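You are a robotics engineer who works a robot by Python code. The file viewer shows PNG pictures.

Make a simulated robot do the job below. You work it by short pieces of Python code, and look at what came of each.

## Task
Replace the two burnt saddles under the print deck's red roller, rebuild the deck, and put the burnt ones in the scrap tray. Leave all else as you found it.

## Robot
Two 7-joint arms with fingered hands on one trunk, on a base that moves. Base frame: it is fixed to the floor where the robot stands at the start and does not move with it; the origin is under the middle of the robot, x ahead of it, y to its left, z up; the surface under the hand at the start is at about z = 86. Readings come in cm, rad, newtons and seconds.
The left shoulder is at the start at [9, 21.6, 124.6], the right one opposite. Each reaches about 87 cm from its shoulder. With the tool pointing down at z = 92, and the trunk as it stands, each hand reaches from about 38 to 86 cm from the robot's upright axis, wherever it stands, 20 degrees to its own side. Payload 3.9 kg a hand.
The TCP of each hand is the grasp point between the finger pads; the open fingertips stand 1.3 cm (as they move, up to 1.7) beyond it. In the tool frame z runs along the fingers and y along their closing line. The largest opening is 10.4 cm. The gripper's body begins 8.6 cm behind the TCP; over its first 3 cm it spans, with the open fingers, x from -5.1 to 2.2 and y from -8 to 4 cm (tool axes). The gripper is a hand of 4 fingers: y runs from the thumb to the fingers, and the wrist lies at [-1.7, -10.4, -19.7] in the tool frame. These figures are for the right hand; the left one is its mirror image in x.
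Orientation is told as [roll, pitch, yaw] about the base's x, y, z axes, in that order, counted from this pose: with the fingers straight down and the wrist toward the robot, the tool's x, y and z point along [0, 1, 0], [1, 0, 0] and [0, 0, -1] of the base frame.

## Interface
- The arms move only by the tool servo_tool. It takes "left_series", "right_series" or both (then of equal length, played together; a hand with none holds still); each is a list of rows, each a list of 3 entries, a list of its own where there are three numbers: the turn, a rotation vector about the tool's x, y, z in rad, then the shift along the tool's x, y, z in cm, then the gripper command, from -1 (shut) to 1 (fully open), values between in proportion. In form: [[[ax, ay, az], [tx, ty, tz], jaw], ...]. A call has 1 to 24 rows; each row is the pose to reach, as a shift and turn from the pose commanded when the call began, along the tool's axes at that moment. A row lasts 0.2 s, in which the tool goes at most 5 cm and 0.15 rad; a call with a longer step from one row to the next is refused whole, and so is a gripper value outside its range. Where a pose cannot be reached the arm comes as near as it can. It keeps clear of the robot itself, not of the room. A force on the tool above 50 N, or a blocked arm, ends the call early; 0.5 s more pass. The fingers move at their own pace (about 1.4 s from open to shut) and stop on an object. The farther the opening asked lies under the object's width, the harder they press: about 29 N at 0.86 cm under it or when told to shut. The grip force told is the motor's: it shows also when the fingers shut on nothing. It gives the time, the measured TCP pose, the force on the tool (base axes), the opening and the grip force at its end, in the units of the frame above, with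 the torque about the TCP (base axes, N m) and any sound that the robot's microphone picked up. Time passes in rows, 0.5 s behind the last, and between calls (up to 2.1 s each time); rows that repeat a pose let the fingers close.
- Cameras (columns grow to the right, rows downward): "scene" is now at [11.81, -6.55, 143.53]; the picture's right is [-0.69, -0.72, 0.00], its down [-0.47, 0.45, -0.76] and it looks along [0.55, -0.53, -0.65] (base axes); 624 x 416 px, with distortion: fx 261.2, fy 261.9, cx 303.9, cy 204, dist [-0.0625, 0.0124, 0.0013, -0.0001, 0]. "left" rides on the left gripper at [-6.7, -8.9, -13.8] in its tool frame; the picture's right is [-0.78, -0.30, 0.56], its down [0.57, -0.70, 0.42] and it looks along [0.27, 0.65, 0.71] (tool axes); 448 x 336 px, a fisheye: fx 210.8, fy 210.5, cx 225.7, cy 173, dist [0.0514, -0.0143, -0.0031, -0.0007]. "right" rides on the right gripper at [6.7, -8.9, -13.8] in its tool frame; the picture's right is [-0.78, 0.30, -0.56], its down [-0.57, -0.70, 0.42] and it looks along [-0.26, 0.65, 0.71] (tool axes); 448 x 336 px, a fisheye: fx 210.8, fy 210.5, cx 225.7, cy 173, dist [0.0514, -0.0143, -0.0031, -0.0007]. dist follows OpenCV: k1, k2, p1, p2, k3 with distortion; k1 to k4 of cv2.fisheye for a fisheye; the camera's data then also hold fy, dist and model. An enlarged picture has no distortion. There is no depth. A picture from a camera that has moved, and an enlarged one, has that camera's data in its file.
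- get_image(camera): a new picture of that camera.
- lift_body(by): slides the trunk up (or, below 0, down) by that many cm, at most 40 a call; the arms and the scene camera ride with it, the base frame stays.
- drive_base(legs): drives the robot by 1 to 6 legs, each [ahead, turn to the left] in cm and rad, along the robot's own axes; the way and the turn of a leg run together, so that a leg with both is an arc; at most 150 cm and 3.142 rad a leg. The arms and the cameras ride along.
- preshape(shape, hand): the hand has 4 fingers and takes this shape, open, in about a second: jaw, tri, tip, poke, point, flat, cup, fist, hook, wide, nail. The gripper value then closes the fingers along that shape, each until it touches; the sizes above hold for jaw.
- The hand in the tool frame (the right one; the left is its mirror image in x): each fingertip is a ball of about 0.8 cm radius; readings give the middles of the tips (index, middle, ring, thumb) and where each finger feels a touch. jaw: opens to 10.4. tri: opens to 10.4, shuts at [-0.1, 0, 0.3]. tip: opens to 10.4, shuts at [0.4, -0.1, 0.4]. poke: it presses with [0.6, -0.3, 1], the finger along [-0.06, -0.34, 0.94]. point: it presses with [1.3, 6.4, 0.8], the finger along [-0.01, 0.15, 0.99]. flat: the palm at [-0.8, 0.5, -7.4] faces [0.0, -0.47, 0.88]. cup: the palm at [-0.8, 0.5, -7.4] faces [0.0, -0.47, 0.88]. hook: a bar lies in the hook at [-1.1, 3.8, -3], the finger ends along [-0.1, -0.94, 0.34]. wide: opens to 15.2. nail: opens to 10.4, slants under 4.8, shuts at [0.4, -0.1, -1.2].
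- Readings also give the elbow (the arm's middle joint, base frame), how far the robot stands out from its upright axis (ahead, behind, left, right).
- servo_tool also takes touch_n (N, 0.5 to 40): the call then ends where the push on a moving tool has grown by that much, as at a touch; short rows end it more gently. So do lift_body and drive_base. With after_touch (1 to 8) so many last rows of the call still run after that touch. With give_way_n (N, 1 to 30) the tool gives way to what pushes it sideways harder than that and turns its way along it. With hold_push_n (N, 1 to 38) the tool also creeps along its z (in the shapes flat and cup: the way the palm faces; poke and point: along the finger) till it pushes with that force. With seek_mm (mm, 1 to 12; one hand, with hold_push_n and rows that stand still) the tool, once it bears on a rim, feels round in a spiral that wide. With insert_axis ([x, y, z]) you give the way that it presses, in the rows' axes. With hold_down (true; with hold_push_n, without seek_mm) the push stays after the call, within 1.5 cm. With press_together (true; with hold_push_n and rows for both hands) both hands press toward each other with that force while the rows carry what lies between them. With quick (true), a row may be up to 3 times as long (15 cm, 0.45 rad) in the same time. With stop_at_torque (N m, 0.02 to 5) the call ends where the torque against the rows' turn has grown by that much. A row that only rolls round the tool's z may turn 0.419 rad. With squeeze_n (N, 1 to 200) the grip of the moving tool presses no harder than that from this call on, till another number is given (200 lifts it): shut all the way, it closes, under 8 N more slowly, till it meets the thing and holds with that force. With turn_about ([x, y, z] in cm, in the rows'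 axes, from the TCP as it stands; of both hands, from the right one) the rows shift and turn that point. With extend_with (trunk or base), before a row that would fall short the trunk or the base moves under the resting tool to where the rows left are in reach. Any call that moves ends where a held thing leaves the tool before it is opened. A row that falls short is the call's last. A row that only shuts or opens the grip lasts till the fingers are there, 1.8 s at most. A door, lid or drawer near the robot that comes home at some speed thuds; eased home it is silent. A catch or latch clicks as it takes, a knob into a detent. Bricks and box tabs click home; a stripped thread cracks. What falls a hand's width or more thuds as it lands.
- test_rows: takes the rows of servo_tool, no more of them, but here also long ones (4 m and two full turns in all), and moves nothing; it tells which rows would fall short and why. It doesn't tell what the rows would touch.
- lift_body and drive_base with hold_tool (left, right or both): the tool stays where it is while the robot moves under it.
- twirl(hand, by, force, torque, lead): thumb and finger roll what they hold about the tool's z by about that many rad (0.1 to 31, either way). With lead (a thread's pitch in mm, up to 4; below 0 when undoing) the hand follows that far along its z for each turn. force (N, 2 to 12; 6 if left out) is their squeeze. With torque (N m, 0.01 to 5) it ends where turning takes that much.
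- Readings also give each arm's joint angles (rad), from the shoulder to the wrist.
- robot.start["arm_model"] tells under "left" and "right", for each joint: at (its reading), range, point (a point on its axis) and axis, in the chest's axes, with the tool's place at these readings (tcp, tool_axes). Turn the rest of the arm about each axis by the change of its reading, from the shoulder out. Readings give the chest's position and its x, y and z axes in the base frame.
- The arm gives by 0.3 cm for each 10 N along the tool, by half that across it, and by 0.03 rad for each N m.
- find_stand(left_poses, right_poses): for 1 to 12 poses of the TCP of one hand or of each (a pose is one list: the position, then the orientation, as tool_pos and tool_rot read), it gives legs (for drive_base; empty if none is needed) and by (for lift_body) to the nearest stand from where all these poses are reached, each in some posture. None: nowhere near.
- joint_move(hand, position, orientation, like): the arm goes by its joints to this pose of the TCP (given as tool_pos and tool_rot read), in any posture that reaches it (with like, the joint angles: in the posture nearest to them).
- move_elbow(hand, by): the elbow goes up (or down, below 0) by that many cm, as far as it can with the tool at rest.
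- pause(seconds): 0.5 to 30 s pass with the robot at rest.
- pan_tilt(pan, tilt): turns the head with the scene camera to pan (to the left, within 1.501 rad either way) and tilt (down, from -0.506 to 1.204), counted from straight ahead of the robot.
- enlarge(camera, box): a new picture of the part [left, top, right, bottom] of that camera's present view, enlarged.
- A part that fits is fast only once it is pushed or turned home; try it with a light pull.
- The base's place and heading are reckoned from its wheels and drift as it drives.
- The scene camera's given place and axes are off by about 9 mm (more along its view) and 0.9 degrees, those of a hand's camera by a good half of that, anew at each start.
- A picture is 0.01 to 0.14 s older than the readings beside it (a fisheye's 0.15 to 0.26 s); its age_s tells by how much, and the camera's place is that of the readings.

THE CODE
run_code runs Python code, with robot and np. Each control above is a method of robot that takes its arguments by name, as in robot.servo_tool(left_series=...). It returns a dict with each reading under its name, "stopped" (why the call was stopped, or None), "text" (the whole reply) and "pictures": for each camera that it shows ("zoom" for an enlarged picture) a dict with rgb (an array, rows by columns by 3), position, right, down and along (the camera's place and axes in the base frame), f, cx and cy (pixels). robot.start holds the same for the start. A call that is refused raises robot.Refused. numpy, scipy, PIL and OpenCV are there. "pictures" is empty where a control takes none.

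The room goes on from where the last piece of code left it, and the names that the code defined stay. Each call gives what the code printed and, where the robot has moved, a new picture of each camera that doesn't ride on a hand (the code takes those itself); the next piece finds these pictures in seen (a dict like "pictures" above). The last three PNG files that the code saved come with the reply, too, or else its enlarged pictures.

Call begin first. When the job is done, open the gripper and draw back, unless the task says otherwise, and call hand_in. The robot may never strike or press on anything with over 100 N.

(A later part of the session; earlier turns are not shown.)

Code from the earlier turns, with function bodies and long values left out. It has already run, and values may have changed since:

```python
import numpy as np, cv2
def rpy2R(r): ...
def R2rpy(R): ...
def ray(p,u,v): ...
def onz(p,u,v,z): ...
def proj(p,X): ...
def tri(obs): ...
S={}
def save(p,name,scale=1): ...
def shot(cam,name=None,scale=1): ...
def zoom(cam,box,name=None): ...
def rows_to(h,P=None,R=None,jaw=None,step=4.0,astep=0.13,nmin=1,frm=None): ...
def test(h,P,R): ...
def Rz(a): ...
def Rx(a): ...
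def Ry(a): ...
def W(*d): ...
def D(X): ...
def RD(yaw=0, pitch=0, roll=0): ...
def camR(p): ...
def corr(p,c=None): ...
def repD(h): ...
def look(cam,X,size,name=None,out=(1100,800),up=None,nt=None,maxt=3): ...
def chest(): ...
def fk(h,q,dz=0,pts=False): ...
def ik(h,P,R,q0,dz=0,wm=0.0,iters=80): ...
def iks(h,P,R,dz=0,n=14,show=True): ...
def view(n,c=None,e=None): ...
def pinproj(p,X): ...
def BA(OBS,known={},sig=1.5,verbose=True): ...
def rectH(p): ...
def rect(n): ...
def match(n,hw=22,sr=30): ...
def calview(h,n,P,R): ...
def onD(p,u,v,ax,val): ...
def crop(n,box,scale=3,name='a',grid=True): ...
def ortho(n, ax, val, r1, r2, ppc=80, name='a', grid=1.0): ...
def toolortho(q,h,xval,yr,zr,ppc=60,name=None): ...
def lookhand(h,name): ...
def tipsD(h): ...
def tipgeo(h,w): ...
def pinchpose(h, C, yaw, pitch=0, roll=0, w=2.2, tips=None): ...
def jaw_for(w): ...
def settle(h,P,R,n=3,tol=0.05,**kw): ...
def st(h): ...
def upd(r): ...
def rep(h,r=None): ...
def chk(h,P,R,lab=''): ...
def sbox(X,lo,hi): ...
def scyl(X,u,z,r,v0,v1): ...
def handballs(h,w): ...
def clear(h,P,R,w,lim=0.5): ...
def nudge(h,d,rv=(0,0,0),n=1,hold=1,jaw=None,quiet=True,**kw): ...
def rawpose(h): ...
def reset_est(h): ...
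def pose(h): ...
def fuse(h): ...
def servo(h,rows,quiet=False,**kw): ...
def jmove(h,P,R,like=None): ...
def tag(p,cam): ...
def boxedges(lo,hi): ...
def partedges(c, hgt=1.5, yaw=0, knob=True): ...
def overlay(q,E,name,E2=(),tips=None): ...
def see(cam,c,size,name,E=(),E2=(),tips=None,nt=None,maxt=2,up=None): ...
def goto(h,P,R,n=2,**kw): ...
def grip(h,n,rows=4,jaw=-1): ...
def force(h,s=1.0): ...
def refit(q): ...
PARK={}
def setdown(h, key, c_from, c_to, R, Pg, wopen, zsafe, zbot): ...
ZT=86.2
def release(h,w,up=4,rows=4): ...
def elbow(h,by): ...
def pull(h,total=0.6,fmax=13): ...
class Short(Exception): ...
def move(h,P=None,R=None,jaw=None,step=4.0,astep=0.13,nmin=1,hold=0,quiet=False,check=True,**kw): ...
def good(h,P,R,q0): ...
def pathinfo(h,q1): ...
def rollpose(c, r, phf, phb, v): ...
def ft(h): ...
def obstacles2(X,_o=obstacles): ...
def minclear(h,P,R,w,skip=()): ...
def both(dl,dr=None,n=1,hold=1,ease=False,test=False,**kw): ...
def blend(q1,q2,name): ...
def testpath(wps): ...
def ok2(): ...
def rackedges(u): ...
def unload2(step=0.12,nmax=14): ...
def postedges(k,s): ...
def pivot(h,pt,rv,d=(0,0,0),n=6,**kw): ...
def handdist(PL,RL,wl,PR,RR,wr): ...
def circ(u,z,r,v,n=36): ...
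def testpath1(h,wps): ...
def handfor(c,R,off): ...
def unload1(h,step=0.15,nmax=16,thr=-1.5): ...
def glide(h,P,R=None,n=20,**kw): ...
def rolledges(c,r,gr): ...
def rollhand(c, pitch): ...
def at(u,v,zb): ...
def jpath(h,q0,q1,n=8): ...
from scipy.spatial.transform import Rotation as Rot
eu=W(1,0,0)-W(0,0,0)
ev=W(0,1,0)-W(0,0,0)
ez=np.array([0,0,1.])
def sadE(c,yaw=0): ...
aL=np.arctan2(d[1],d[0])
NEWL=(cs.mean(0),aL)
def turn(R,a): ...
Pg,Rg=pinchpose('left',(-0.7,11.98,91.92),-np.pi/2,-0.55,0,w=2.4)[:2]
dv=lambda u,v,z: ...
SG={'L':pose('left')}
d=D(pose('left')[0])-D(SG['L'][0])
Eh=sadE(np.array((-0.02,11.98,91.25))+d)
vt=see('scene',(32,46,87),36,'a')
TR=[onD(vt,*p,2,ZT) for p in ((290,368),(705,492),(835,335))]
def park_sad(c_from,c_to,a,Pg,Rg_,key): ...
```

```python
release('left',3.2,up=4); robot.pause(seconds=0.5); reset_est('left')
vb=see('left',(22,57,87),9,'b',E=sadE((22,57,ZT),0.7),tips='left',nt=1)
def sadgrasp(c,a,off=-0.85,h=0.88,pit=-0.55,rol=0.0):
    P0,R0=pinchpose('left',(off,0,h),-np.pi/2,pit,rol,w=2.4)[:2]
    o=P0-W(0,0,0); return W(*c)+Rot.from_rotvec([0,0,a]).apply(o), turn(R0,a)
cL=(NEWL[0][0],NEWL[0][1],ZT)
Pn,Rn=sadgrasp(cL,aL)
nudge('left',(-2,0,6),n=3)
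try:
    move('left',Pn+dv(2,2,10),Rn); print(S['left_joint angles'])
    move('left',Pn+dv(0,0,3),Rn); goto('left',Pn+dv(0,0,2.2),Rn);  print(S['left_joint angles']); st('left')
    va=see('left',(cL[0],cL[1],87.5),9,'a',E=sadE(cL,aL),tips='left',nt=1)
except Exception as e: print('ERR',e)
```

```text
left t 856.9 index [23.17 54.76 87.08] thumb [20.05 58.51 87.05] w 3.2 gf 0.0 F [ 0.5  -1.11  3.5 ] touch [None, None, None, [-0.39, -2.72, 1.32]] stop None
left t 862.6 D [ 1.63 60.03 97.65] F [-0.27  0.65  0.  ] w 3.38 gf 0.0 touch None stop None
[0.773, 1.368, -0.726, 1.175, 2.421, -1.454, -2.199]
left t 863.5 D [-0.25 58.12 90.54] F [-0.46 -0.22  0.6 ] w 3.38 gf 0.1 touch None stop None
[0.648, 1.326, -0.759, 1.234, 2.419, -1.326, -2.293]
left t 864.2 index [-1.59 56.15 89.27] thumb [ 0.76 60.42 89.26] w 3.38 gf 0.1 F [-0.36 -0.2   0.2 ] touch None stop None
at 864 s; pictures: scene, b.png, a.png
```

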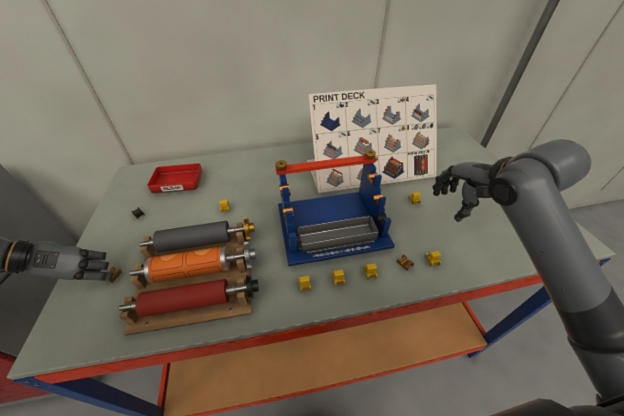

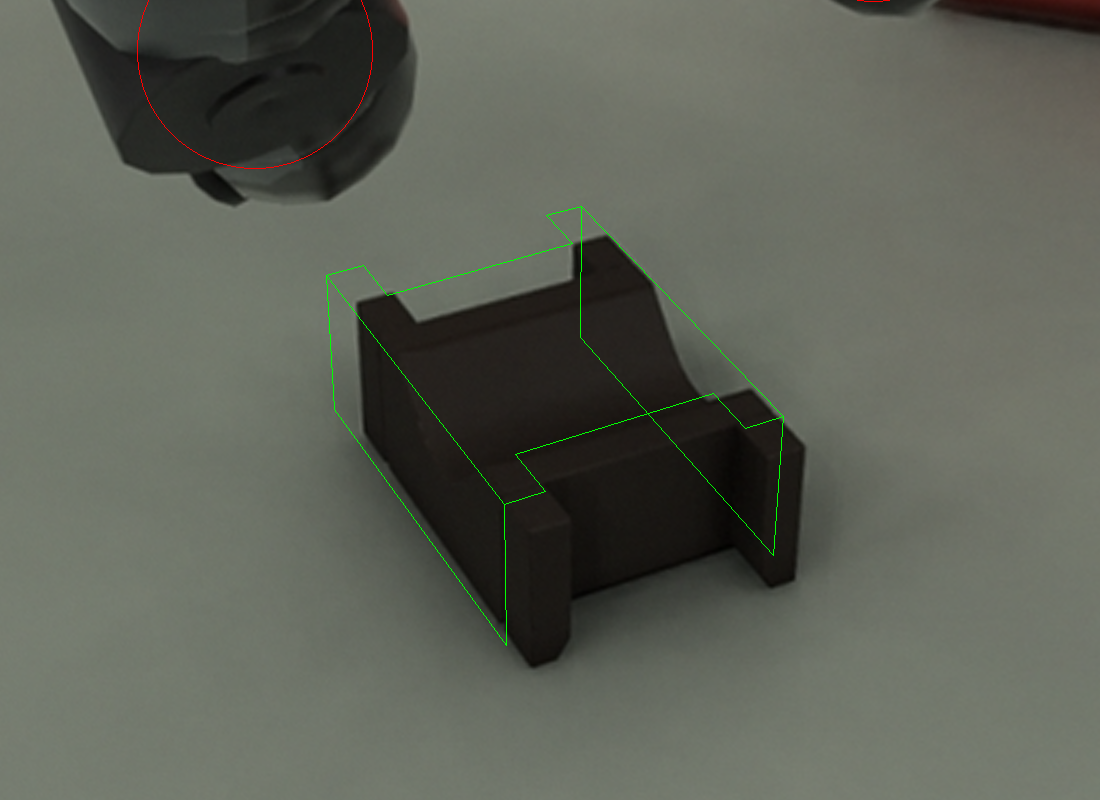

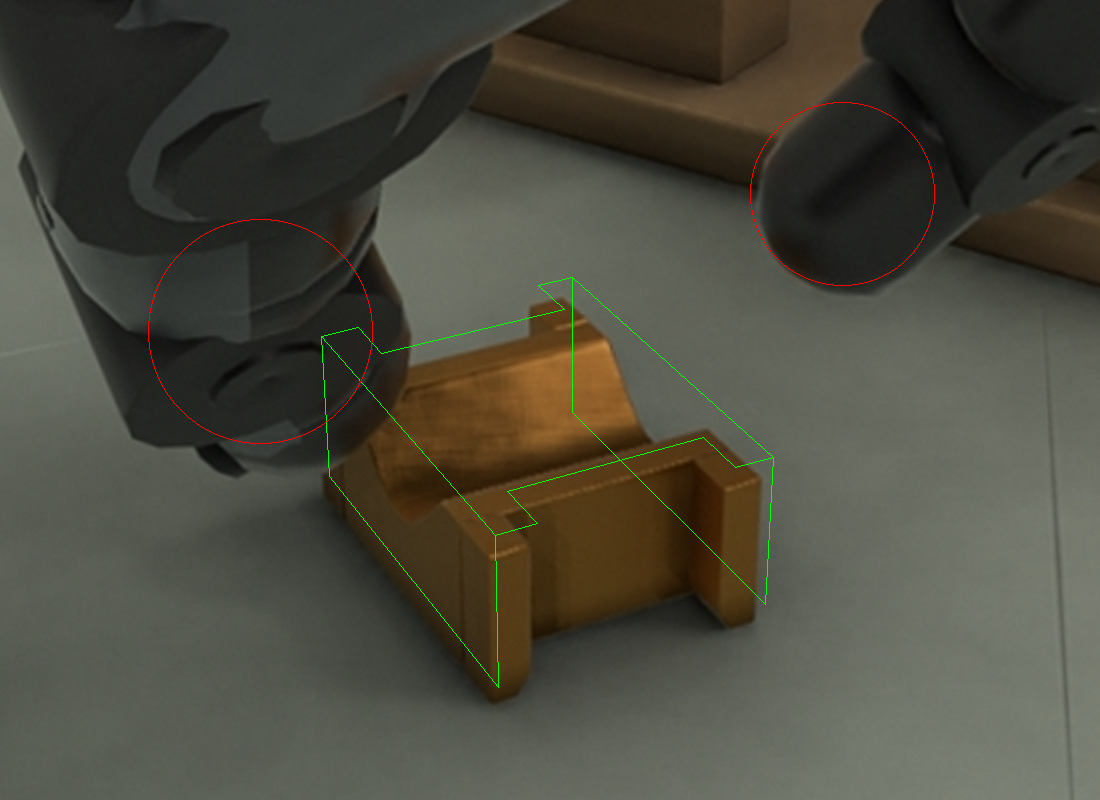

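```python
from scipy.optimize import least_squares
def projv(p,XW):
    d=np.array(XW)-np.array(p['position']); x=d@np.array(p['right']); y=d@np.array(p['down']); z=d@np.array(p['along'])
    return np.array([p['cx']+p['f']*x/z, p['cy']+p['f']*y/z])
print(va.keys())
def fitpart(obs,c0,a0,free='uva'):
    # obs: list of (view,(x,y,z),(px,py)); free: letters of u v z a(yaw) p(pitch about v) r(roll about u)
    base=dict(u=c0[0],v=c0[1],z=c0[2],a=a0,p=0,r=0)
    def res(x):
        b=dict(base); b.update(zip(free,x))
        Rm=Rot.from_euler('xyz',[b['r'],b['p'],b['a']]).as_matrix(); c=np.array([b['u'],b['v'],b['z']])
        return np.concatenate([projv(vw,W(*(c+Rm@np.array(m))))-np.array(px) for vw,m,px in obs])
    r=least_squares(res,[base[k] for k in free]); b=dict(base); b.update(zip(free,r.x))
    print({k:round(float(x),3) for k,x in b.items()},'rms',np.sqrt(np.mean(r.fun**2)).round(1)); return b
obs=[(va,m,p) for m,p in (((-1.7,1.2,1.4),(495,558)),((-1.7,1.2,0),(497,702)),((-1.7,-1.2,1.4),(761,478)),((-1.7,-1.2,0),(754,622)),((1.7,-1.2,1.4),(562,297)),((1.7,1.2,0),(326,497)))]
b=fitpart(obs,cL,aL); b2=fitpart(obs,cL,aL,'uvza'); b3=fitpart(obs,cL,aL,'uvzapr'); print(cL,aL)
```

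```text
dict_keys(['rgb', 'f', 'cx', 'cy', 'cam', 'rawR', 'rawP', 'virt', 't', 'S', 'position', 'right', 'down', 'along', 'est'])
{'u': 0.153, 'v': 57.974, 'z': 86.2, 'a': -0.489, 'p': 0.0, 'r': 0.0} rms 5.4
{'u': 0.484, 'v': 57.485, 'z': 85.794, 'a': -0.485, 'p': 0.0, 'r': 0.0} rms 1.4
{'u': 0.51, 'v': 57.451, 'z': 85.774, 'a': -0.483, 'p': -0.007, 'r': -0.0} rms 1.2
(np.float64(0.2535851601406458), np.float64(57.71691621135787), 86.2) -0.5004724474505651
at 864 s; pictures: none, as the robot has not moved
```

```python
cL=(0.2,57.88,ZT); aL=-0.49
Pn,Rn=sadgrasp(cL,aL)
goto('left',Pn+dv(0,0,1.6),Rn)
glide('left',Pn+dv(0,0,0.35),Rn,n=6,touch_n=2); print(S['stopped'])
if not S['stopped']: nudge('left',(0,0,-0.7),n=10,hold=0,touch_n=1.5); st('left')
robot.pause(seconds=0.5)
va=see('left',(cL[0],cL[1],87.2),8,'a',E=sadE(cL,aL),tips='left',nt=1)
vs=see('scene',(cL[0],cL[1],87.2),10,'b',E=sadE(cL,aL),tips='left')
```

```text
[-0.35 58.25 87.93] [0.84 0.33 0.3 ] [-0.01  0.01  0.02] 3.38 0.1 
None
left t 868.7 D [-0.45 58.42 87.77] F [-0.53 -0.35  1.2 ] w 3.17 gf 0.0 touch [None, None, None, [-0.39, -2.74, 1.33]] stop stopped in row 6 (left hand): the force on the tool changed by as much as was asked; the commanded pose now lies on the row's line, as far along as the tool got
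left t 868.7 index [-1.71 56.42 87.27] thumb [ 0.48 60.62 87.26] w 3.17 gf 0.0 F [-0.53 -0.35  1.2 ] touch [None, None, None, [-0.39, -2.74, 1.33]] stop stopped in row 6 (left hand): the force on the tool changed by as much as was asked; the commanded pose now lies on the row's line, as far along as the tool got
at 869 s; pictures: scene, a.png, b.png
```

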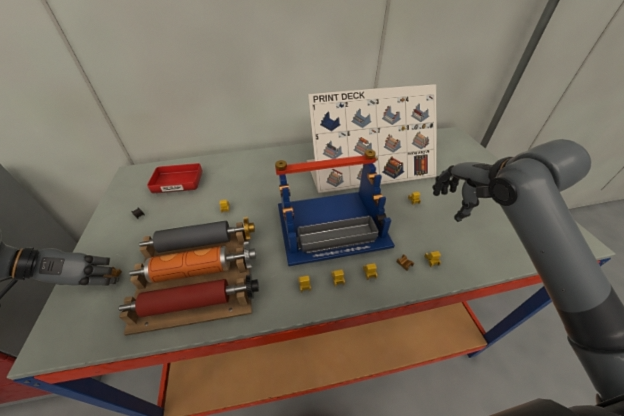

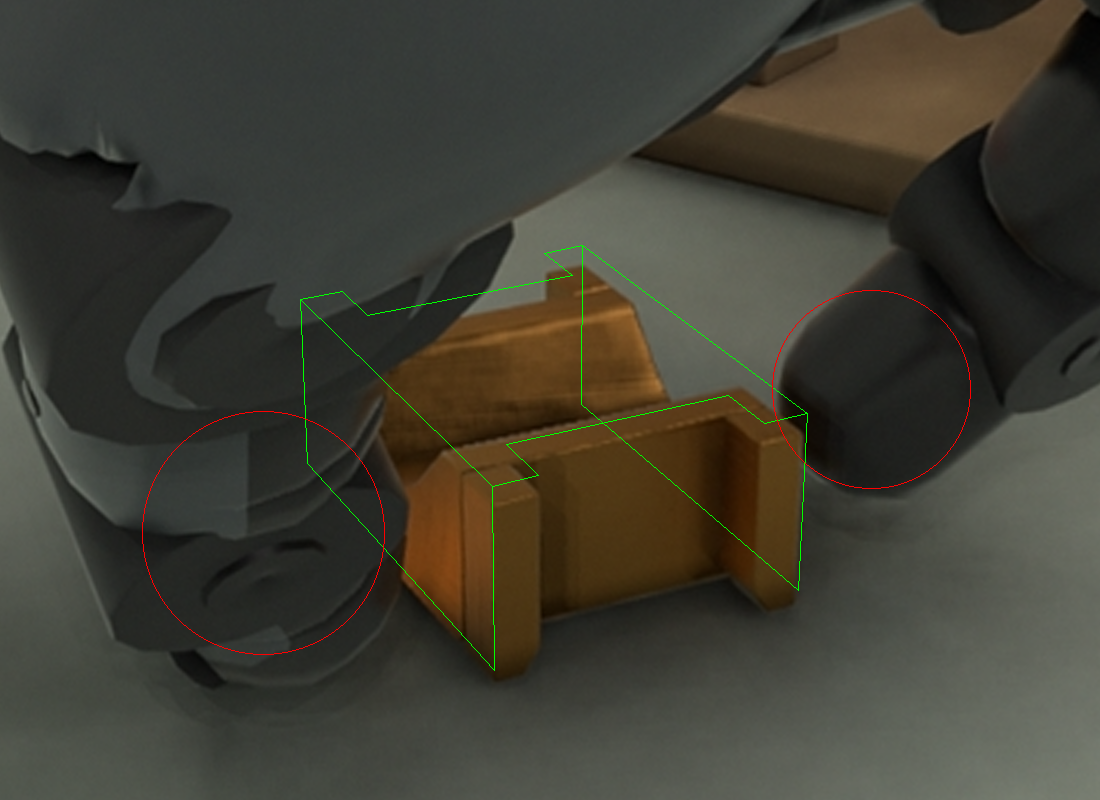

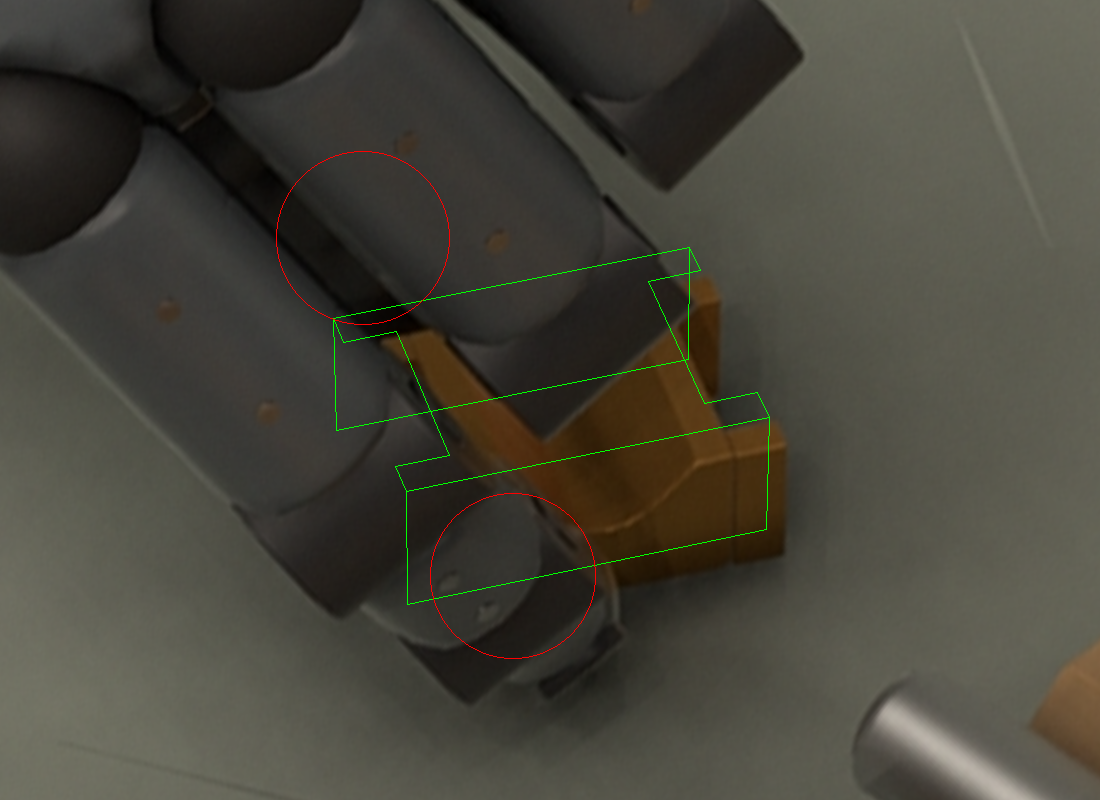

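```python
nudge('left',(0.13,-0.07,0.05),n=1,hold=4,jaw=jaw_for(2.35)); st('left')
nudge('left',(0,0,-0.45),n=8,hold=0,touch_n=1.5); st('left')
grip('left',10,rows=6)
SG['nL']=pose('left')
nudge('left',(0,0,1.5),n=4); st('left')
d=D(pose('left')[0])-D(SG['nL'][0])
va=see('left',np.array((cL[0],cL[1],87.2))+d,8,'a',E=sadE(np.array(cL)+d,aL),tips='left',nt=1)
vs=see('scene',np.array((cL[0],cL[1],87.2))+d,10,'b',E=sadE(np.array(cL)+d,aL),tips='left')
```

```text
left t 870.6 index [-1.28 56.79 87.22] thumb [ 0.4  59.95 87.33] w 2.2 gf 2.3 F [ 1.15 -0.42  0.8 ] touch [[-0.72, 1.16, 0.42], None, None, [-0.19, -1.3, 0.29]] stop None
left t 872.0 D [-0.33 58.18 87.64] F [ 0.24 -0.14 -0.4 ] w 2.21 gf 3.5 touch [[-0.66, 1.2, 0.34], None, None, [-0.08, -1.07, 0.2]] stop stopped in row 4 (left hand): the force on the tool changed by as much as was asked; the commanded pose now lies on the row's line, as far along as the tool got
left t 872.0 index [-1.44 56.5  87.08] thumb [ 0.34 59.79 87.18] w 2.21 gf 3.5 F [ 0.24 -0.14 -0.4 ] touch [[-0.66, 1.2, 0.34], None, None, [-0.08, -1.07, 0.2]] stop stopped in row 4 (left hand): the force on the tool changed by as much as was asked; the commanded pose now lies on the row's line, as far along as the tool got
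left t 873.7 index [-1.28 56.65 87.1 ] thumb [ 0.41 59.79 87.19] w 1.93 gf 8.0 F [-0.11  0.8   0.3 ] touch [[-0.75, 1.14, 0.44], None, None, [-0.05, -1.23, 0.31]] stop None
left t 874.9 index [-1.28 56.69 88.58] thumb [ 0.38 59.63 88.65] w 2.09 gf 10.0 F [ 0.38 -1.04 -1.  ] touch [[-0.76, 1.23, 0.42], None, None, [-0.1, -1.06, 0.31]] stop None
at 875 s; pictures: scene, a.png, b.png
```

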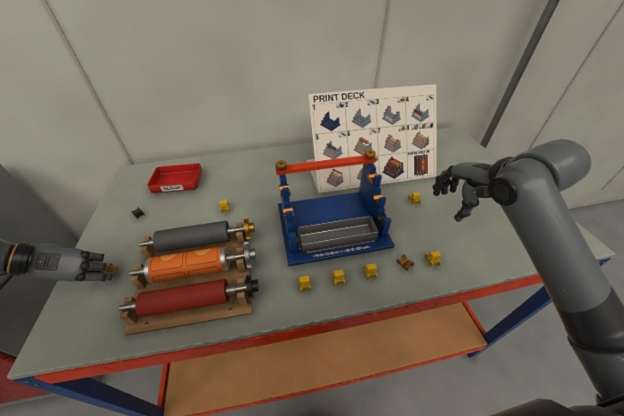

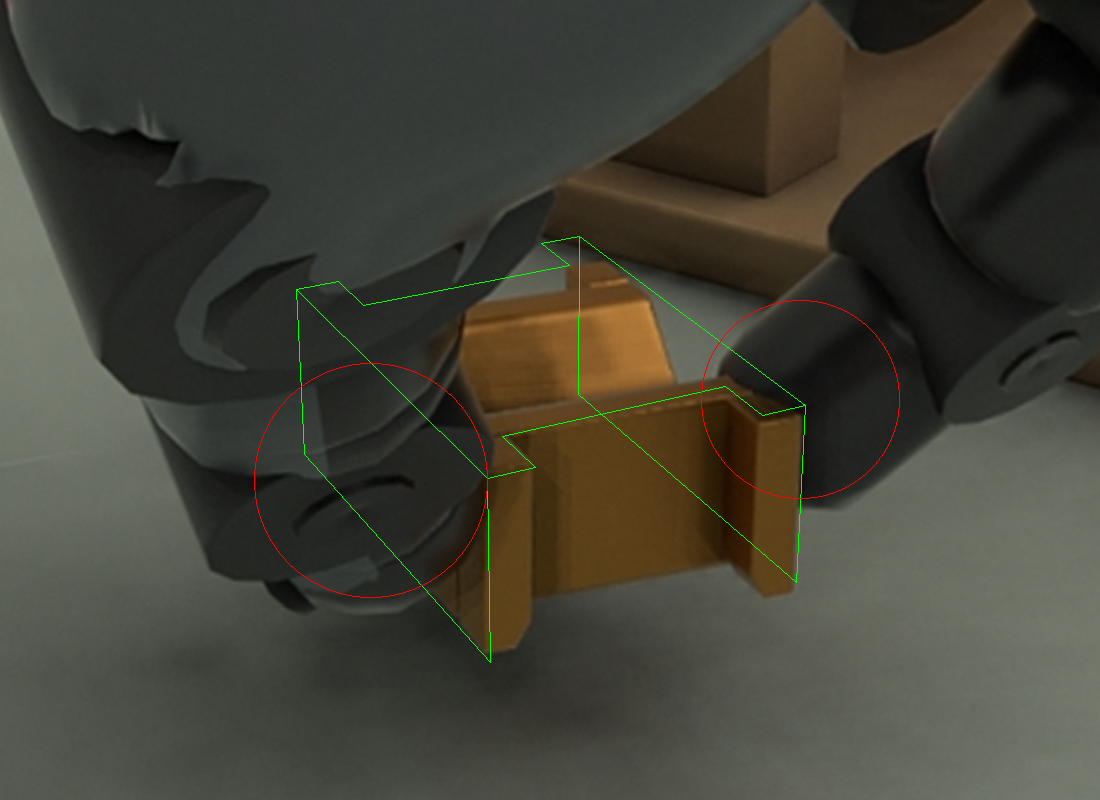

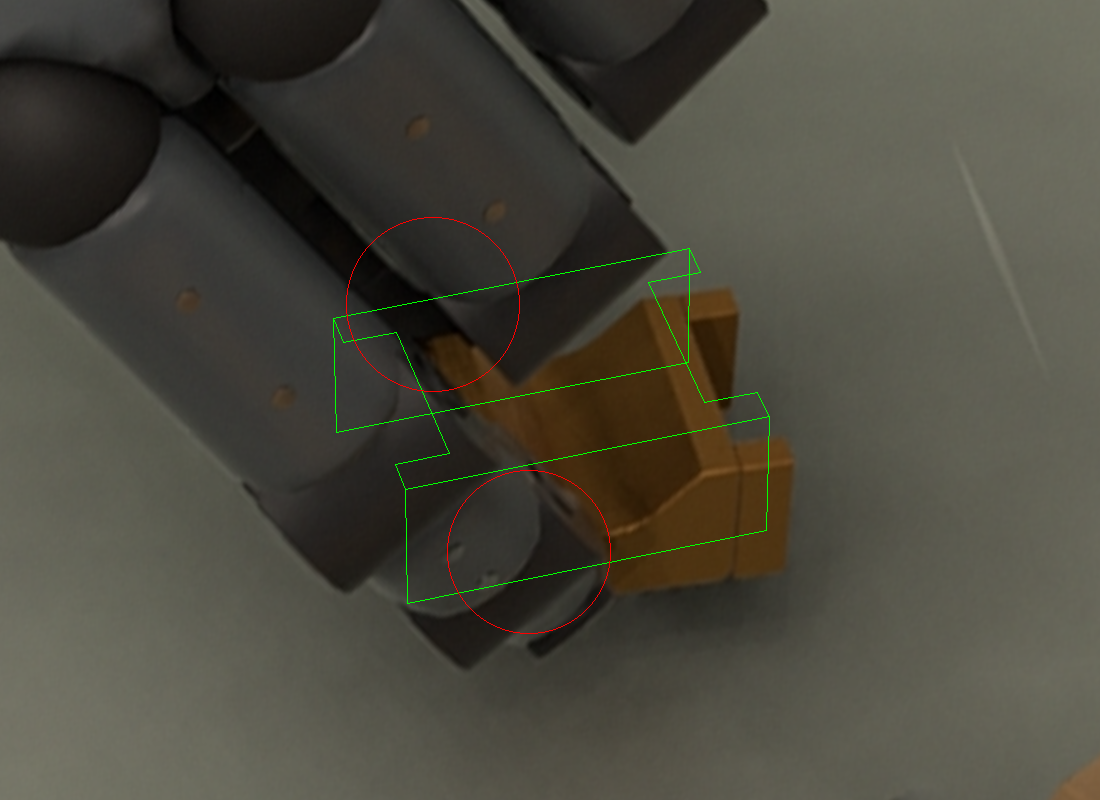

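```python
def held_pose(G,c_from,a_from,c_to,a_to=0):
    Pg_,Rg_=G; a=a_to-a_from
    return W(*c_to)+Rot.from_rotvec([0,0,a]).apply(Pg_-W(*c_from)), turn(Rg_,a)
Ps,Rs=held_pose(SG['nL'],cL,aL,(-0.02,11.98,91.25))
print(D(Ps))
nudge('left',(0,0,14),n=6)
try:
    move('left',W(-2,36,104),turn(Rs,0.2),step=3); print(S['left_joint angles'])
    move('left',Ps+dv(-1,0,9),Rs,step=3); print(S['left_joint angles'])
    goto('left',Ps+dv(-0.2,0,4.2),Rs); st('left')
    c=np.array((-0.22,11.98,95.45))
    va=see('left',c+(0,0,-0.5),9,'a',E=sadE(c),E2=postedges(1,1),nt=1)
except Exception as e: print('ERR',e)
```

```text
[-0.62 12.01 92.7 ]
left t 879.3 D [ -1.97  36.15 104.08] F [-0.48 -0.13 -0.1 ] w 2.04 gf 10.0 touch [[-0.72, 1.09, 0.39], None, None, [-0.27, -1.2, 0.34]] stop None
[0.719, 1.655, -0.869, 2.4, 1.051, -0.49, -0.098]
left t 881.7 D [ -1.63  11.92 101.67] F [-0.42  0.82  0.3 ] w 1.94 gf 10.4 touch [[-0.68, 1.13, 0.42], None, None, [-0.17, -1.18, 0.33]] stop None
[0.998, 0.834, -1.11, 2.161, 0.691, -0.897, 0.056]
left t 884.3 index [-1.06 10.22 96.38] thumb [-0.99 13.64 96.39] w 1.93 gf 9.8 F [ 0.82  0.01 -0.2 ] touch [[-0.71, 1.09, 0.33], None, None, [-0.12, -1.2, 0.3]] stop None
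at 884 s; pictures: scene, a.png
```

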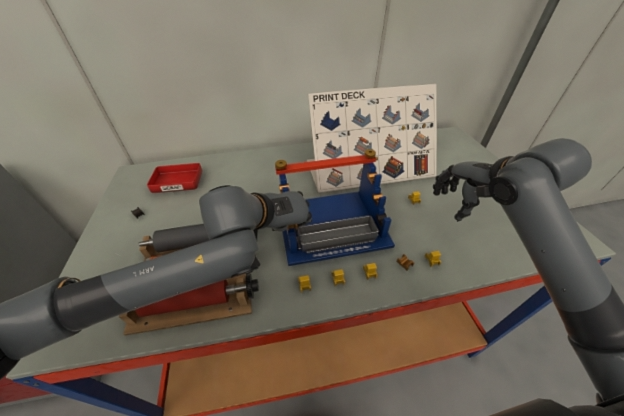

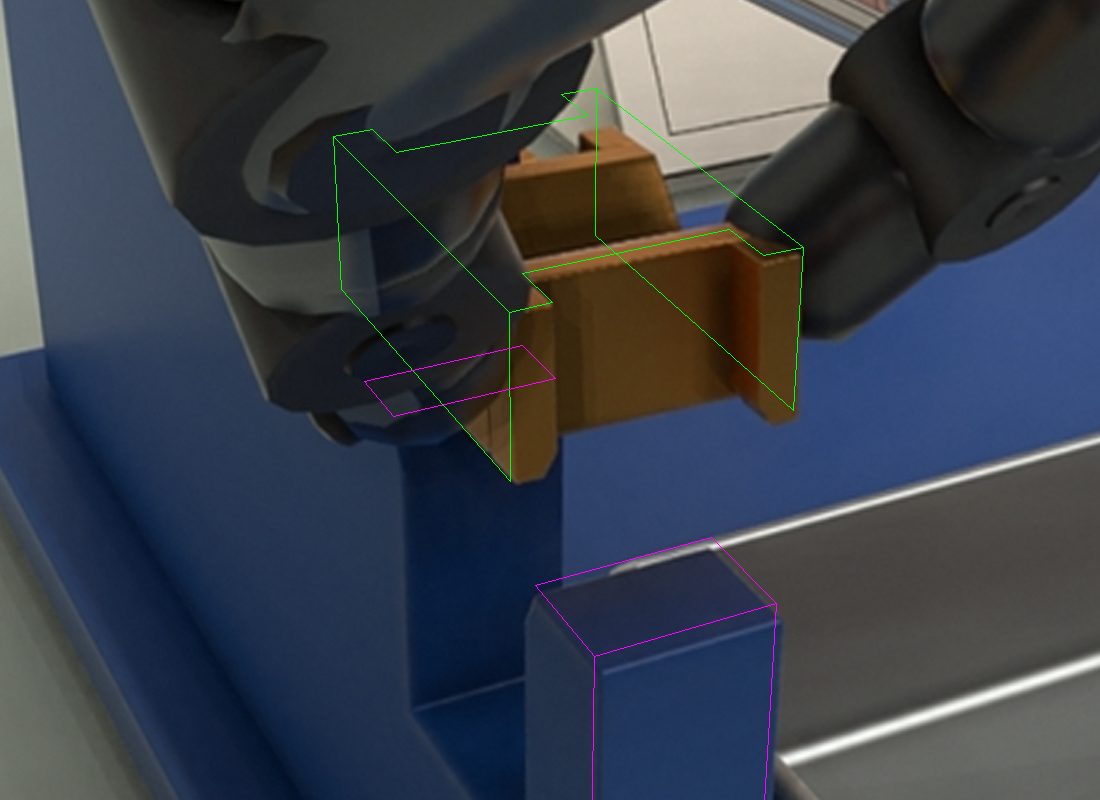

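```python
def campos(h,P,R):
    o=np.array([6.7 if h=='right' else -6.7,-8.9,-13.8]); a=np.array([-0.26 if h=='right' else 0.27,0.65,0.71])
    return D(P+R@o), D(W(0,0,0)+R@a)
for X,Rr in (((4,-22,103),RD(1.2,0,0.3)),((4,-20,104),RD(1.1,0,0.5)),((6,-20,106),RD(1.3,0,0.5))):
    print(X,campos('right',W(*X),Rr)); iks('right',W(*X),Rr)
print(S['right_joint angles'])
```

```text
(4, -22, 103) (array([ -5.47, -31.68, 114.45]), array([ 0.48,  0.7 , -0.53]))
   [ 0.96  1.39 -1.18  0.95 -0.44  1.4   1.55] margin 0.61 elbow [-31.92 -30.54 121.13]
   [ 0.61  1.08 -0.07  1.23  1.93 -1.63 -1.03] margin 0.38 elbow [-31.85 -28.89 112.86]
(4, -20, 104) (array([ -6.01, -30.91, 113.76]), array([ 0.53,  0.75, -0.4 ]))
   [ 0.87  1.39 -1.15  1.01 -0.26  1.35  1.6 ] margin 0.66 elbow [-32.89 -31.02 120.22]
   [ 0.54  0.98  0.11  1.25  1.94 -1.62 -0.9 ] margin 0.38 elbow [-32.26 -27.82 109.84]
(6, -20, 106) (array([ -2.84, -32.57, 114.86]), array([ 0.42,  0.83, -0.36]))
   [ 1.05  1.22 -1.25  0.7  -0.27  1.6   1.46] margin 0.41 elbow [-28.03 -27.82 119.63]
   [ 0.78  0.95  0.01  0.97  1.94 -1.78 -1.12] margin 0.22 elbow [-27.66 -25.88 113.25]
   [ 1.64  1.16 -2.18  0.68 -2.82 -1.61 -1.68] margin 0.04 elbow [-24.6  -23.83 128.79]
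[-0.126, 0.766, 0.353, 2.278, 0.77, -1.445, 0.26]
at 884 s; pictures: none, as the robot has not moved
```

```python
SX,SY,SH=1.69,1.17,1.38
obs=[(va,m,p) for m,p in (((-SX,-SY,SH),(802,255)),((-SX,-SY,0),(797,419)),((-SX,SY,0),(515,485)),((-SX,0.84,SH),(553,305)),((-SX,-0.84,SH),(762,264)),((SX,-SY,SH),(612,127)),((SX,-0.84,SH),(579,134)))]
b=fitpart(obs,c,0,'uvzapr'); b=fitpart(obs,(c[0],11.93,c[2]),0,'uzapr')
print(onD(va,603,668,2,94.08),onD(va,781,620,2,94.08))
for X,Rr in (((-3,-5,100),RD(1.1,0,0.3)),):
    print(X,campos('right',W(*X),Rr)); iks('right',W(*X),Rr)
```

```text
{'u': -0.239, 'v': 11.857, 'z': 95.223, 'a': -0.045, 'p': 0.089, 'r': 0.001} rms 1.3
{'u': -0.365, 'v': 11.93, 'z': 95.294, 'a': -0.045, 'p': 0.092, 'r': 0.005} rms 1.6
[-2.6  12.75 94.08] [-2.64 11.24 94.08]
(-3, -5, 100) (array([-13.01, -13.75, 111.74]), array([ 0.53,  0.65, -0.54]))
   [ 0.81  1.6  -1.15  1.76 -0.49  0.77  1.84] margin 0.76 elbow [-37.42 -32.88 123.78]
   [ 0.23  1.07 -0.05  2.    1.77 -1.2  -0.54] margin 0.51 elbow [-39.25 -30.29 108.23]
   [-0.92  2.44  0.3   1.82  0.53  0.73  1.14] margin 0.13 elbow [-34.32 -25.56 136.1 ]
   [ 1.95 -0.13  2.28  1.67 -1.05 -1.9  -2.09] margin 0.10 elbow [-20.36   8.09 128.62]
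at 884 s; pictures: none, as the robot has not moved
```

```python
def Dm():  # deck axes in base frame
    return np.stack([eu,ev,ez],1)
HELD={}
def sethold(h,b):
    P_,R_=pose(h); Rp=Dm()@Rot.from_euler('xyz',[b['r'],b['p'],b['a']]).as_matrix()
    HELD[h]=(R_.T@(W(b['u'],b['v'],b['z'])-P_), R_.T@Rp)
def handat(h,c,a=0,p=0,r=0):
    o,Rrel=HELD[h]; Rp=Dm()@Rot.from_euler('xyz',[r,p,a]).as_matrix(); R_=Rp@Rrel.T
    return W(*c)-R_@o, R_
def heldnow(h):
    P_,R_=pose(h); o,Rrel=HELD[h]; e=Rot.from_matrix(Dm().T@R_@Rrel).as_euler('xyz'); return D(P_+R_@o), e
b.update(u=-0.3,v=11.89,z=95.26,p=0.09,a=-0.045,r=0.0); sethold('left',b)
Ph,Rh=handat('left',(-0.05,11.98,94.7)); goto('left',Ph,Rh,n=4); st('left'); print(heldnow('left'))
move('right',W(-3,-14,103),RD(0.7,0,0.2)); move('right',W(-3,-6,100),RD(1.1,0,0.3)); print(S['right_joint angles'])
c=heldnow('left')[0]
va=see('left',c+(0,0,-0.3),8,'a',E=sadE(c),E2=postedges(1,1),nt=1)
vb=see('right',c+(0,0,-0.3),8,'b',E=sadE(c),E2=postedges(1,1),nt=1)
```

```text
left t 885.1 index [-0.8  10.28 95.75] thumb [-0.79 13.69 95.95] w 1.95 gf 9.8 F [ 0.12 -0.07 -1.1 ] touch [[-0.69, 1.21, 0.38], None, None, [-0.1, -1.11, 0.25]] stop None
(array([-0.03, 11.98, 94.7 ]), array([ 0.,  0., -0.]))
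right t 886.7 D [ -2.92 -14.02 103.06] F [ 0.76 -0.94 -0.2 ] w 6.1 gf 0.1 touch None stop None
right t 888.0 D [-2.93 -5.96 99.98] F [ 0.15 -0.17  0.8 ] w 6.1 gf 0.1 touch None stop None
[0.225, 0.714, 0.143, 1.997, 1.518, -1.517, -0.531]
at 888 s; pictures: scene, a.png, b.png
```

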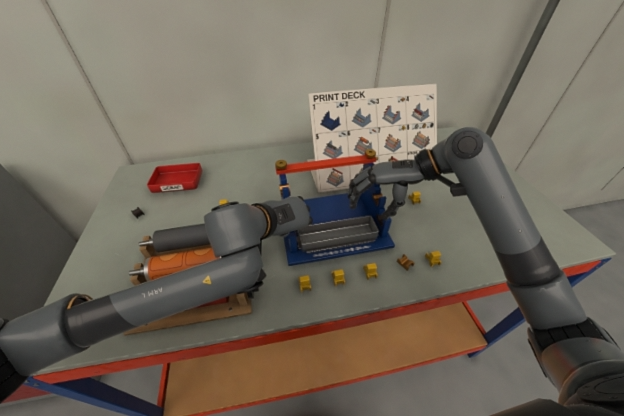

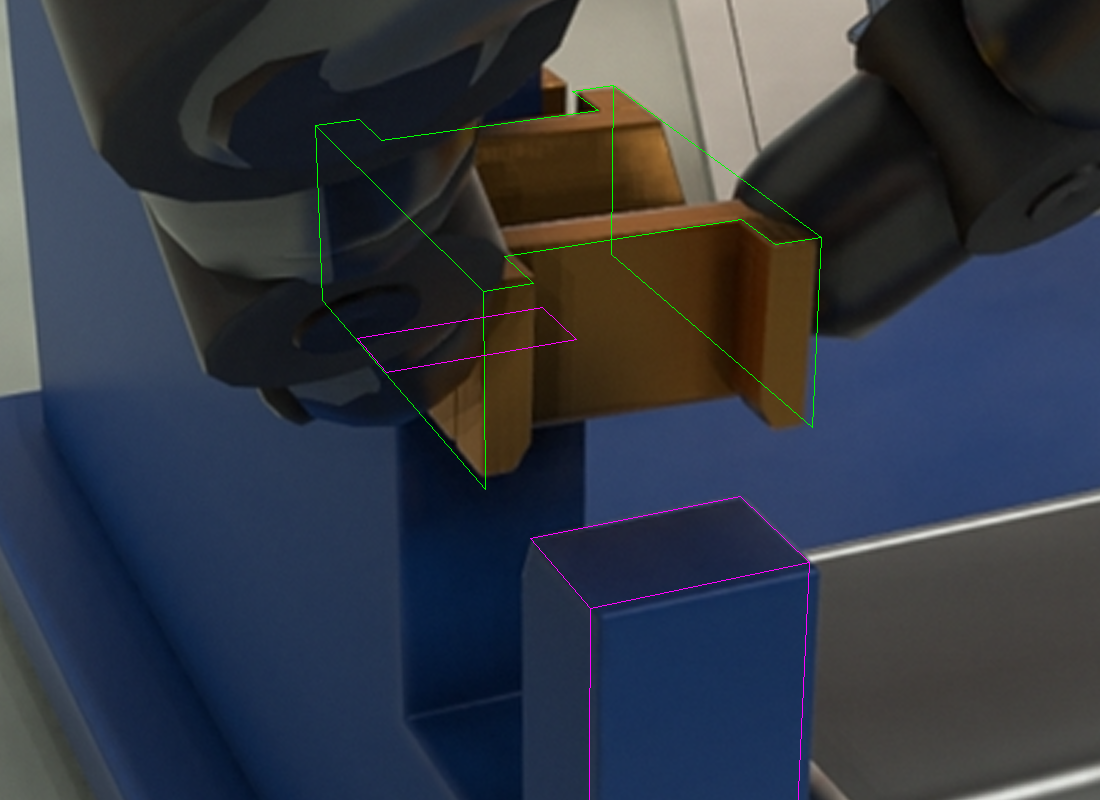

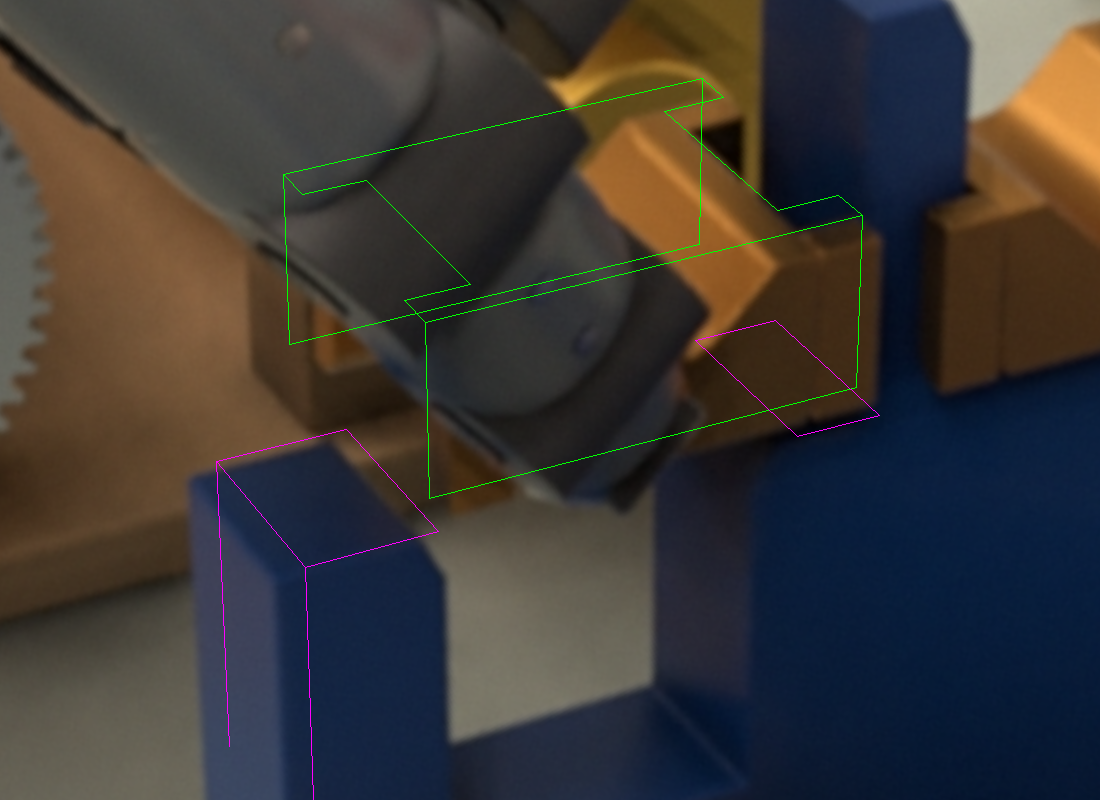

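```python
for vw,nm in ((va,'left'),(vb,'right')):
    for X in ((-1.24,11.18,93.85),(-1.24,12.78,93.85),(1.2,11.18,91.25),(1.2,12.78,91.25),(1.2,12.78,93.5),(2.52,10.8,94.63),(2.52,10.8,96.01),(-2.5,11.18,94.13)):
        print(nm,X,projv(vw,W(*X)).round(0))
```

```text
left (-1.24, 11.18, 93.85) [726. 518.]
left (-1.24, 12.78, 93.85) [516. 560.]
left (1.2, 11.18, 91.25) [587. 668.]
left (1.2, 12.78, 91.25) [405. 708.]
left (1.2, 12.78, 93.5) [398. 458.]
left (2.52, 10.8, 94.63) [568. 227.]
left (2.52, 10.8, 96.01) [568.  65.]
left (-2.5, 11.18, 94.13) [811. 562.]
right (-1.24, 11.18, 93.85) [469. 558.]
right (-1.24, 12.78, 93.85) [375. 454.]
right (1.2, 11.18, 91.25) [762. 769.]
right (1.2, 12.78, 91.25) [664. 664.]
right (1.2, 12.78, 93.5) [667. 419.]
right (2.52, 10.8, 94.63) [956. 368.]
right (2.52, 10.8, 96.01) [964. 201.]
right (-2.5, 11.18, 94.13) [306. 568.]
at 888 s; pictures: none, as the robot has not moved
```

```python
c,e=heldnow('left'); sethold('left',dict(u=c[0]+0.25,v=c[1]-0.055,z=c[2],a=0,p=0.01,r=0))
Ph,Rh=handat('left',(-0.02,11.98,94.4)); goto('left',Ph,Rh,n=2)
Ph,Rh=handat('left',(-0.02,11.98,93.3)); glide('left',Ph,Rh,n=10,touch_n=2); print(S['stopped']); c,e=heldnow('left'); print(c,e)
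va=see('left',c+(0,0,0.3),8,'a',E=sadE(c),E2=postedges(1,1),nt=1)
vb=see('right',c+(0,0,0.3),8,'b',E=sadE(c),E2=postedges(1,1),nt=1)
```

```text
[-0.98 12.12 94.95] [ 1.16  0.31 -2.4 ] [0.01 0.   0.  ] 1.83 10.0 
None
[-0.03 11.98 93.32] [-0. -0. -0.]
at 891 s; pictures: scene, a.png, b.png
```

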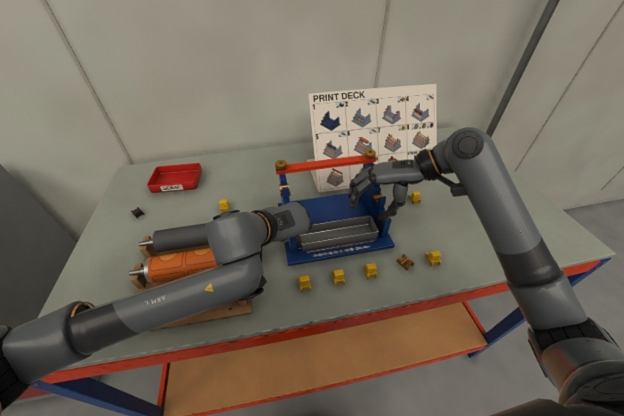

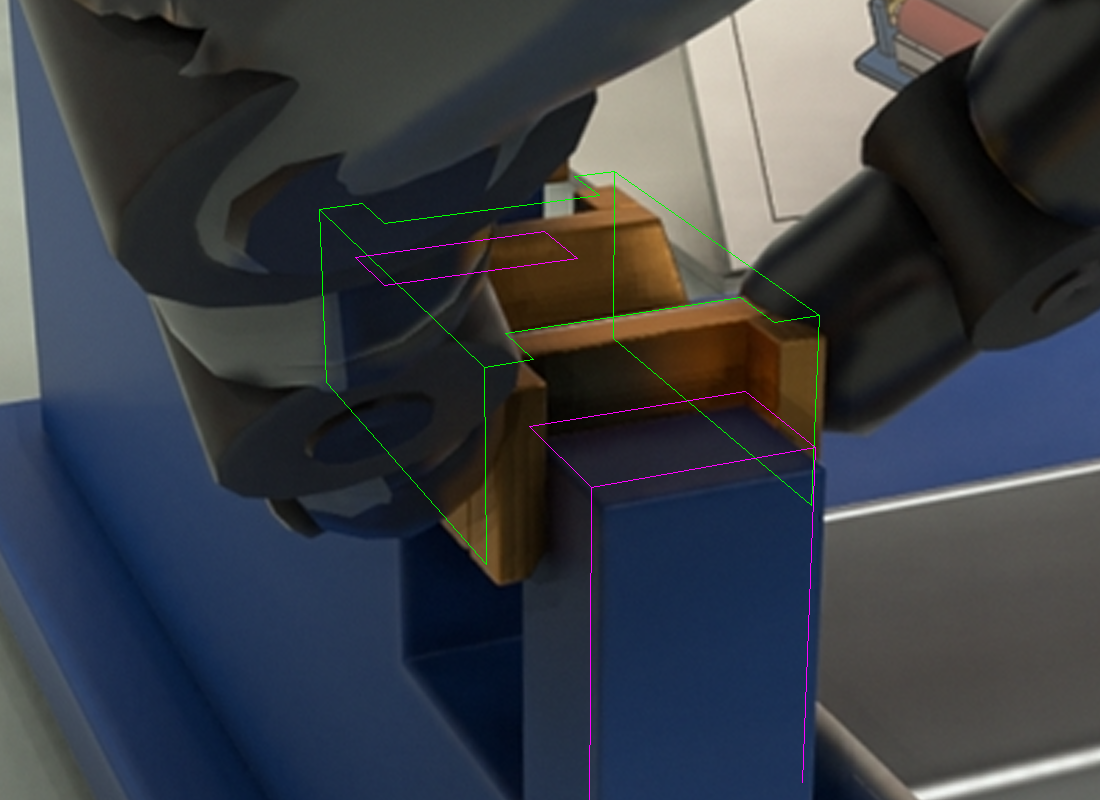

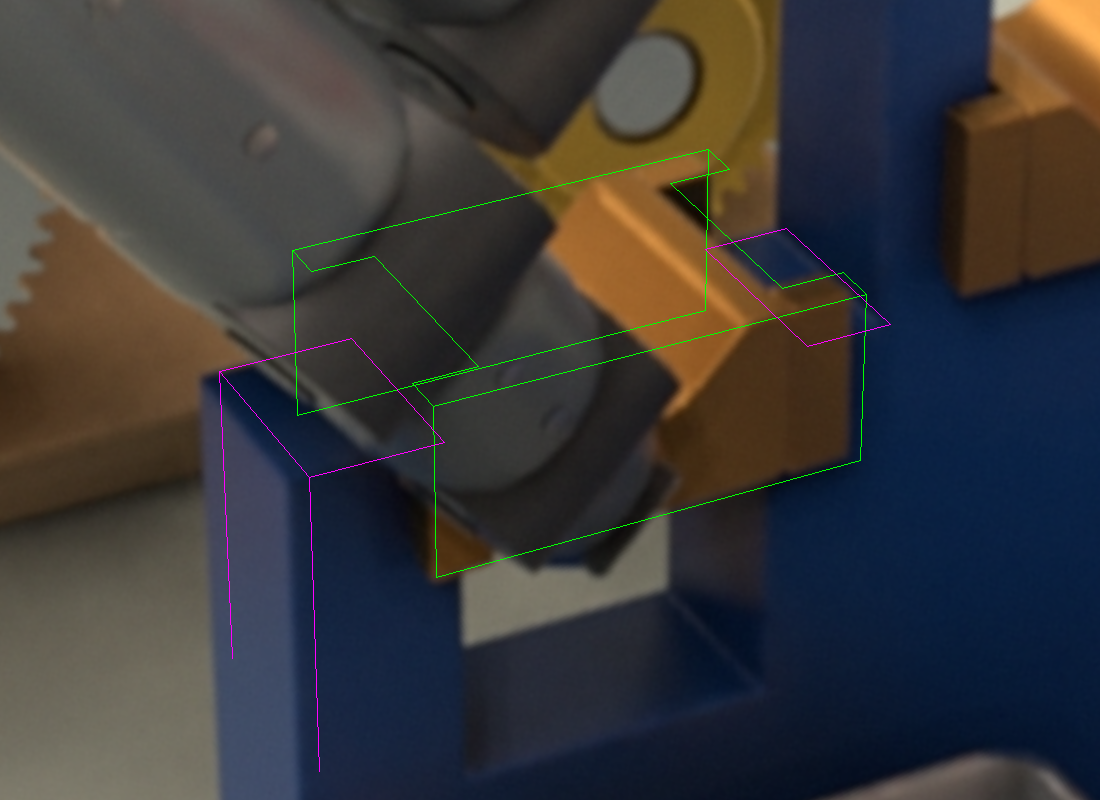

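```python
Ph,Rh=handat('left',(-0.02,11.98,90.95)); glide('left',Ph,Rh,n=18,touch_n=3.5); print(S['stopped']); c,e=heldnow('left'); print(c,e); st('left')
c=np.array((-0.02,11.98,91.25))
va=see('left',c+(0,0,1),8,'a',E=sadE(c),E2=postedges(1,1),nt=1)
vb=see('right',c+(0,0,1),8,'b',E=sadE(c),E2=postedges(1,1),nt=1)
```

```text
left t 895.1 D [-1.   12.13 92.9 ] F [ 0.69 -1.06  2.  ] w 1.84 gf 9.8 touch [[-0.62, 1.18, 0.42], None, None, [-0.05, -1.22, 0.27]] stop stopped in row 17 (left hand): the force on the tool changed by as much as was asked; the commanded pose now lies on the row's line, as far along as the tool got
[-1.   12.13 92.9 ] [ 0.69 -1.06  2.  ] [ 0.02 -0.01  0.01] 1.84 9.8 stopped in row 17 (left hand): the force on the tool changed by as much as was asked; the commanded pose now lies on the row's line, as far along as the tool got
stopped in row 17 (left hand): the force on the tool changed by as much as was asked; the commanded pose now lies on the row's line, as far along as the tool got
[-0.05 11.99 91.27] [-0. -0. -0.]
left t 895.1 index [-1.09 10.34 92.31] thumb [-1.12 13.87 92.36] w 1.84 gf 9.8 F [ 0.69 -1.06  2.  ] touch [[-0.62, 1.18, 0.42], None, None, [-0.05, -1.22, 0.27]] stop stopped in row 17 (left hand): the force on the tool changed by as much as was asked; the commanded pose now lies on the row's line, as far along as the tool got
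at 895 s; pictures: scene, a.png, b.png
```

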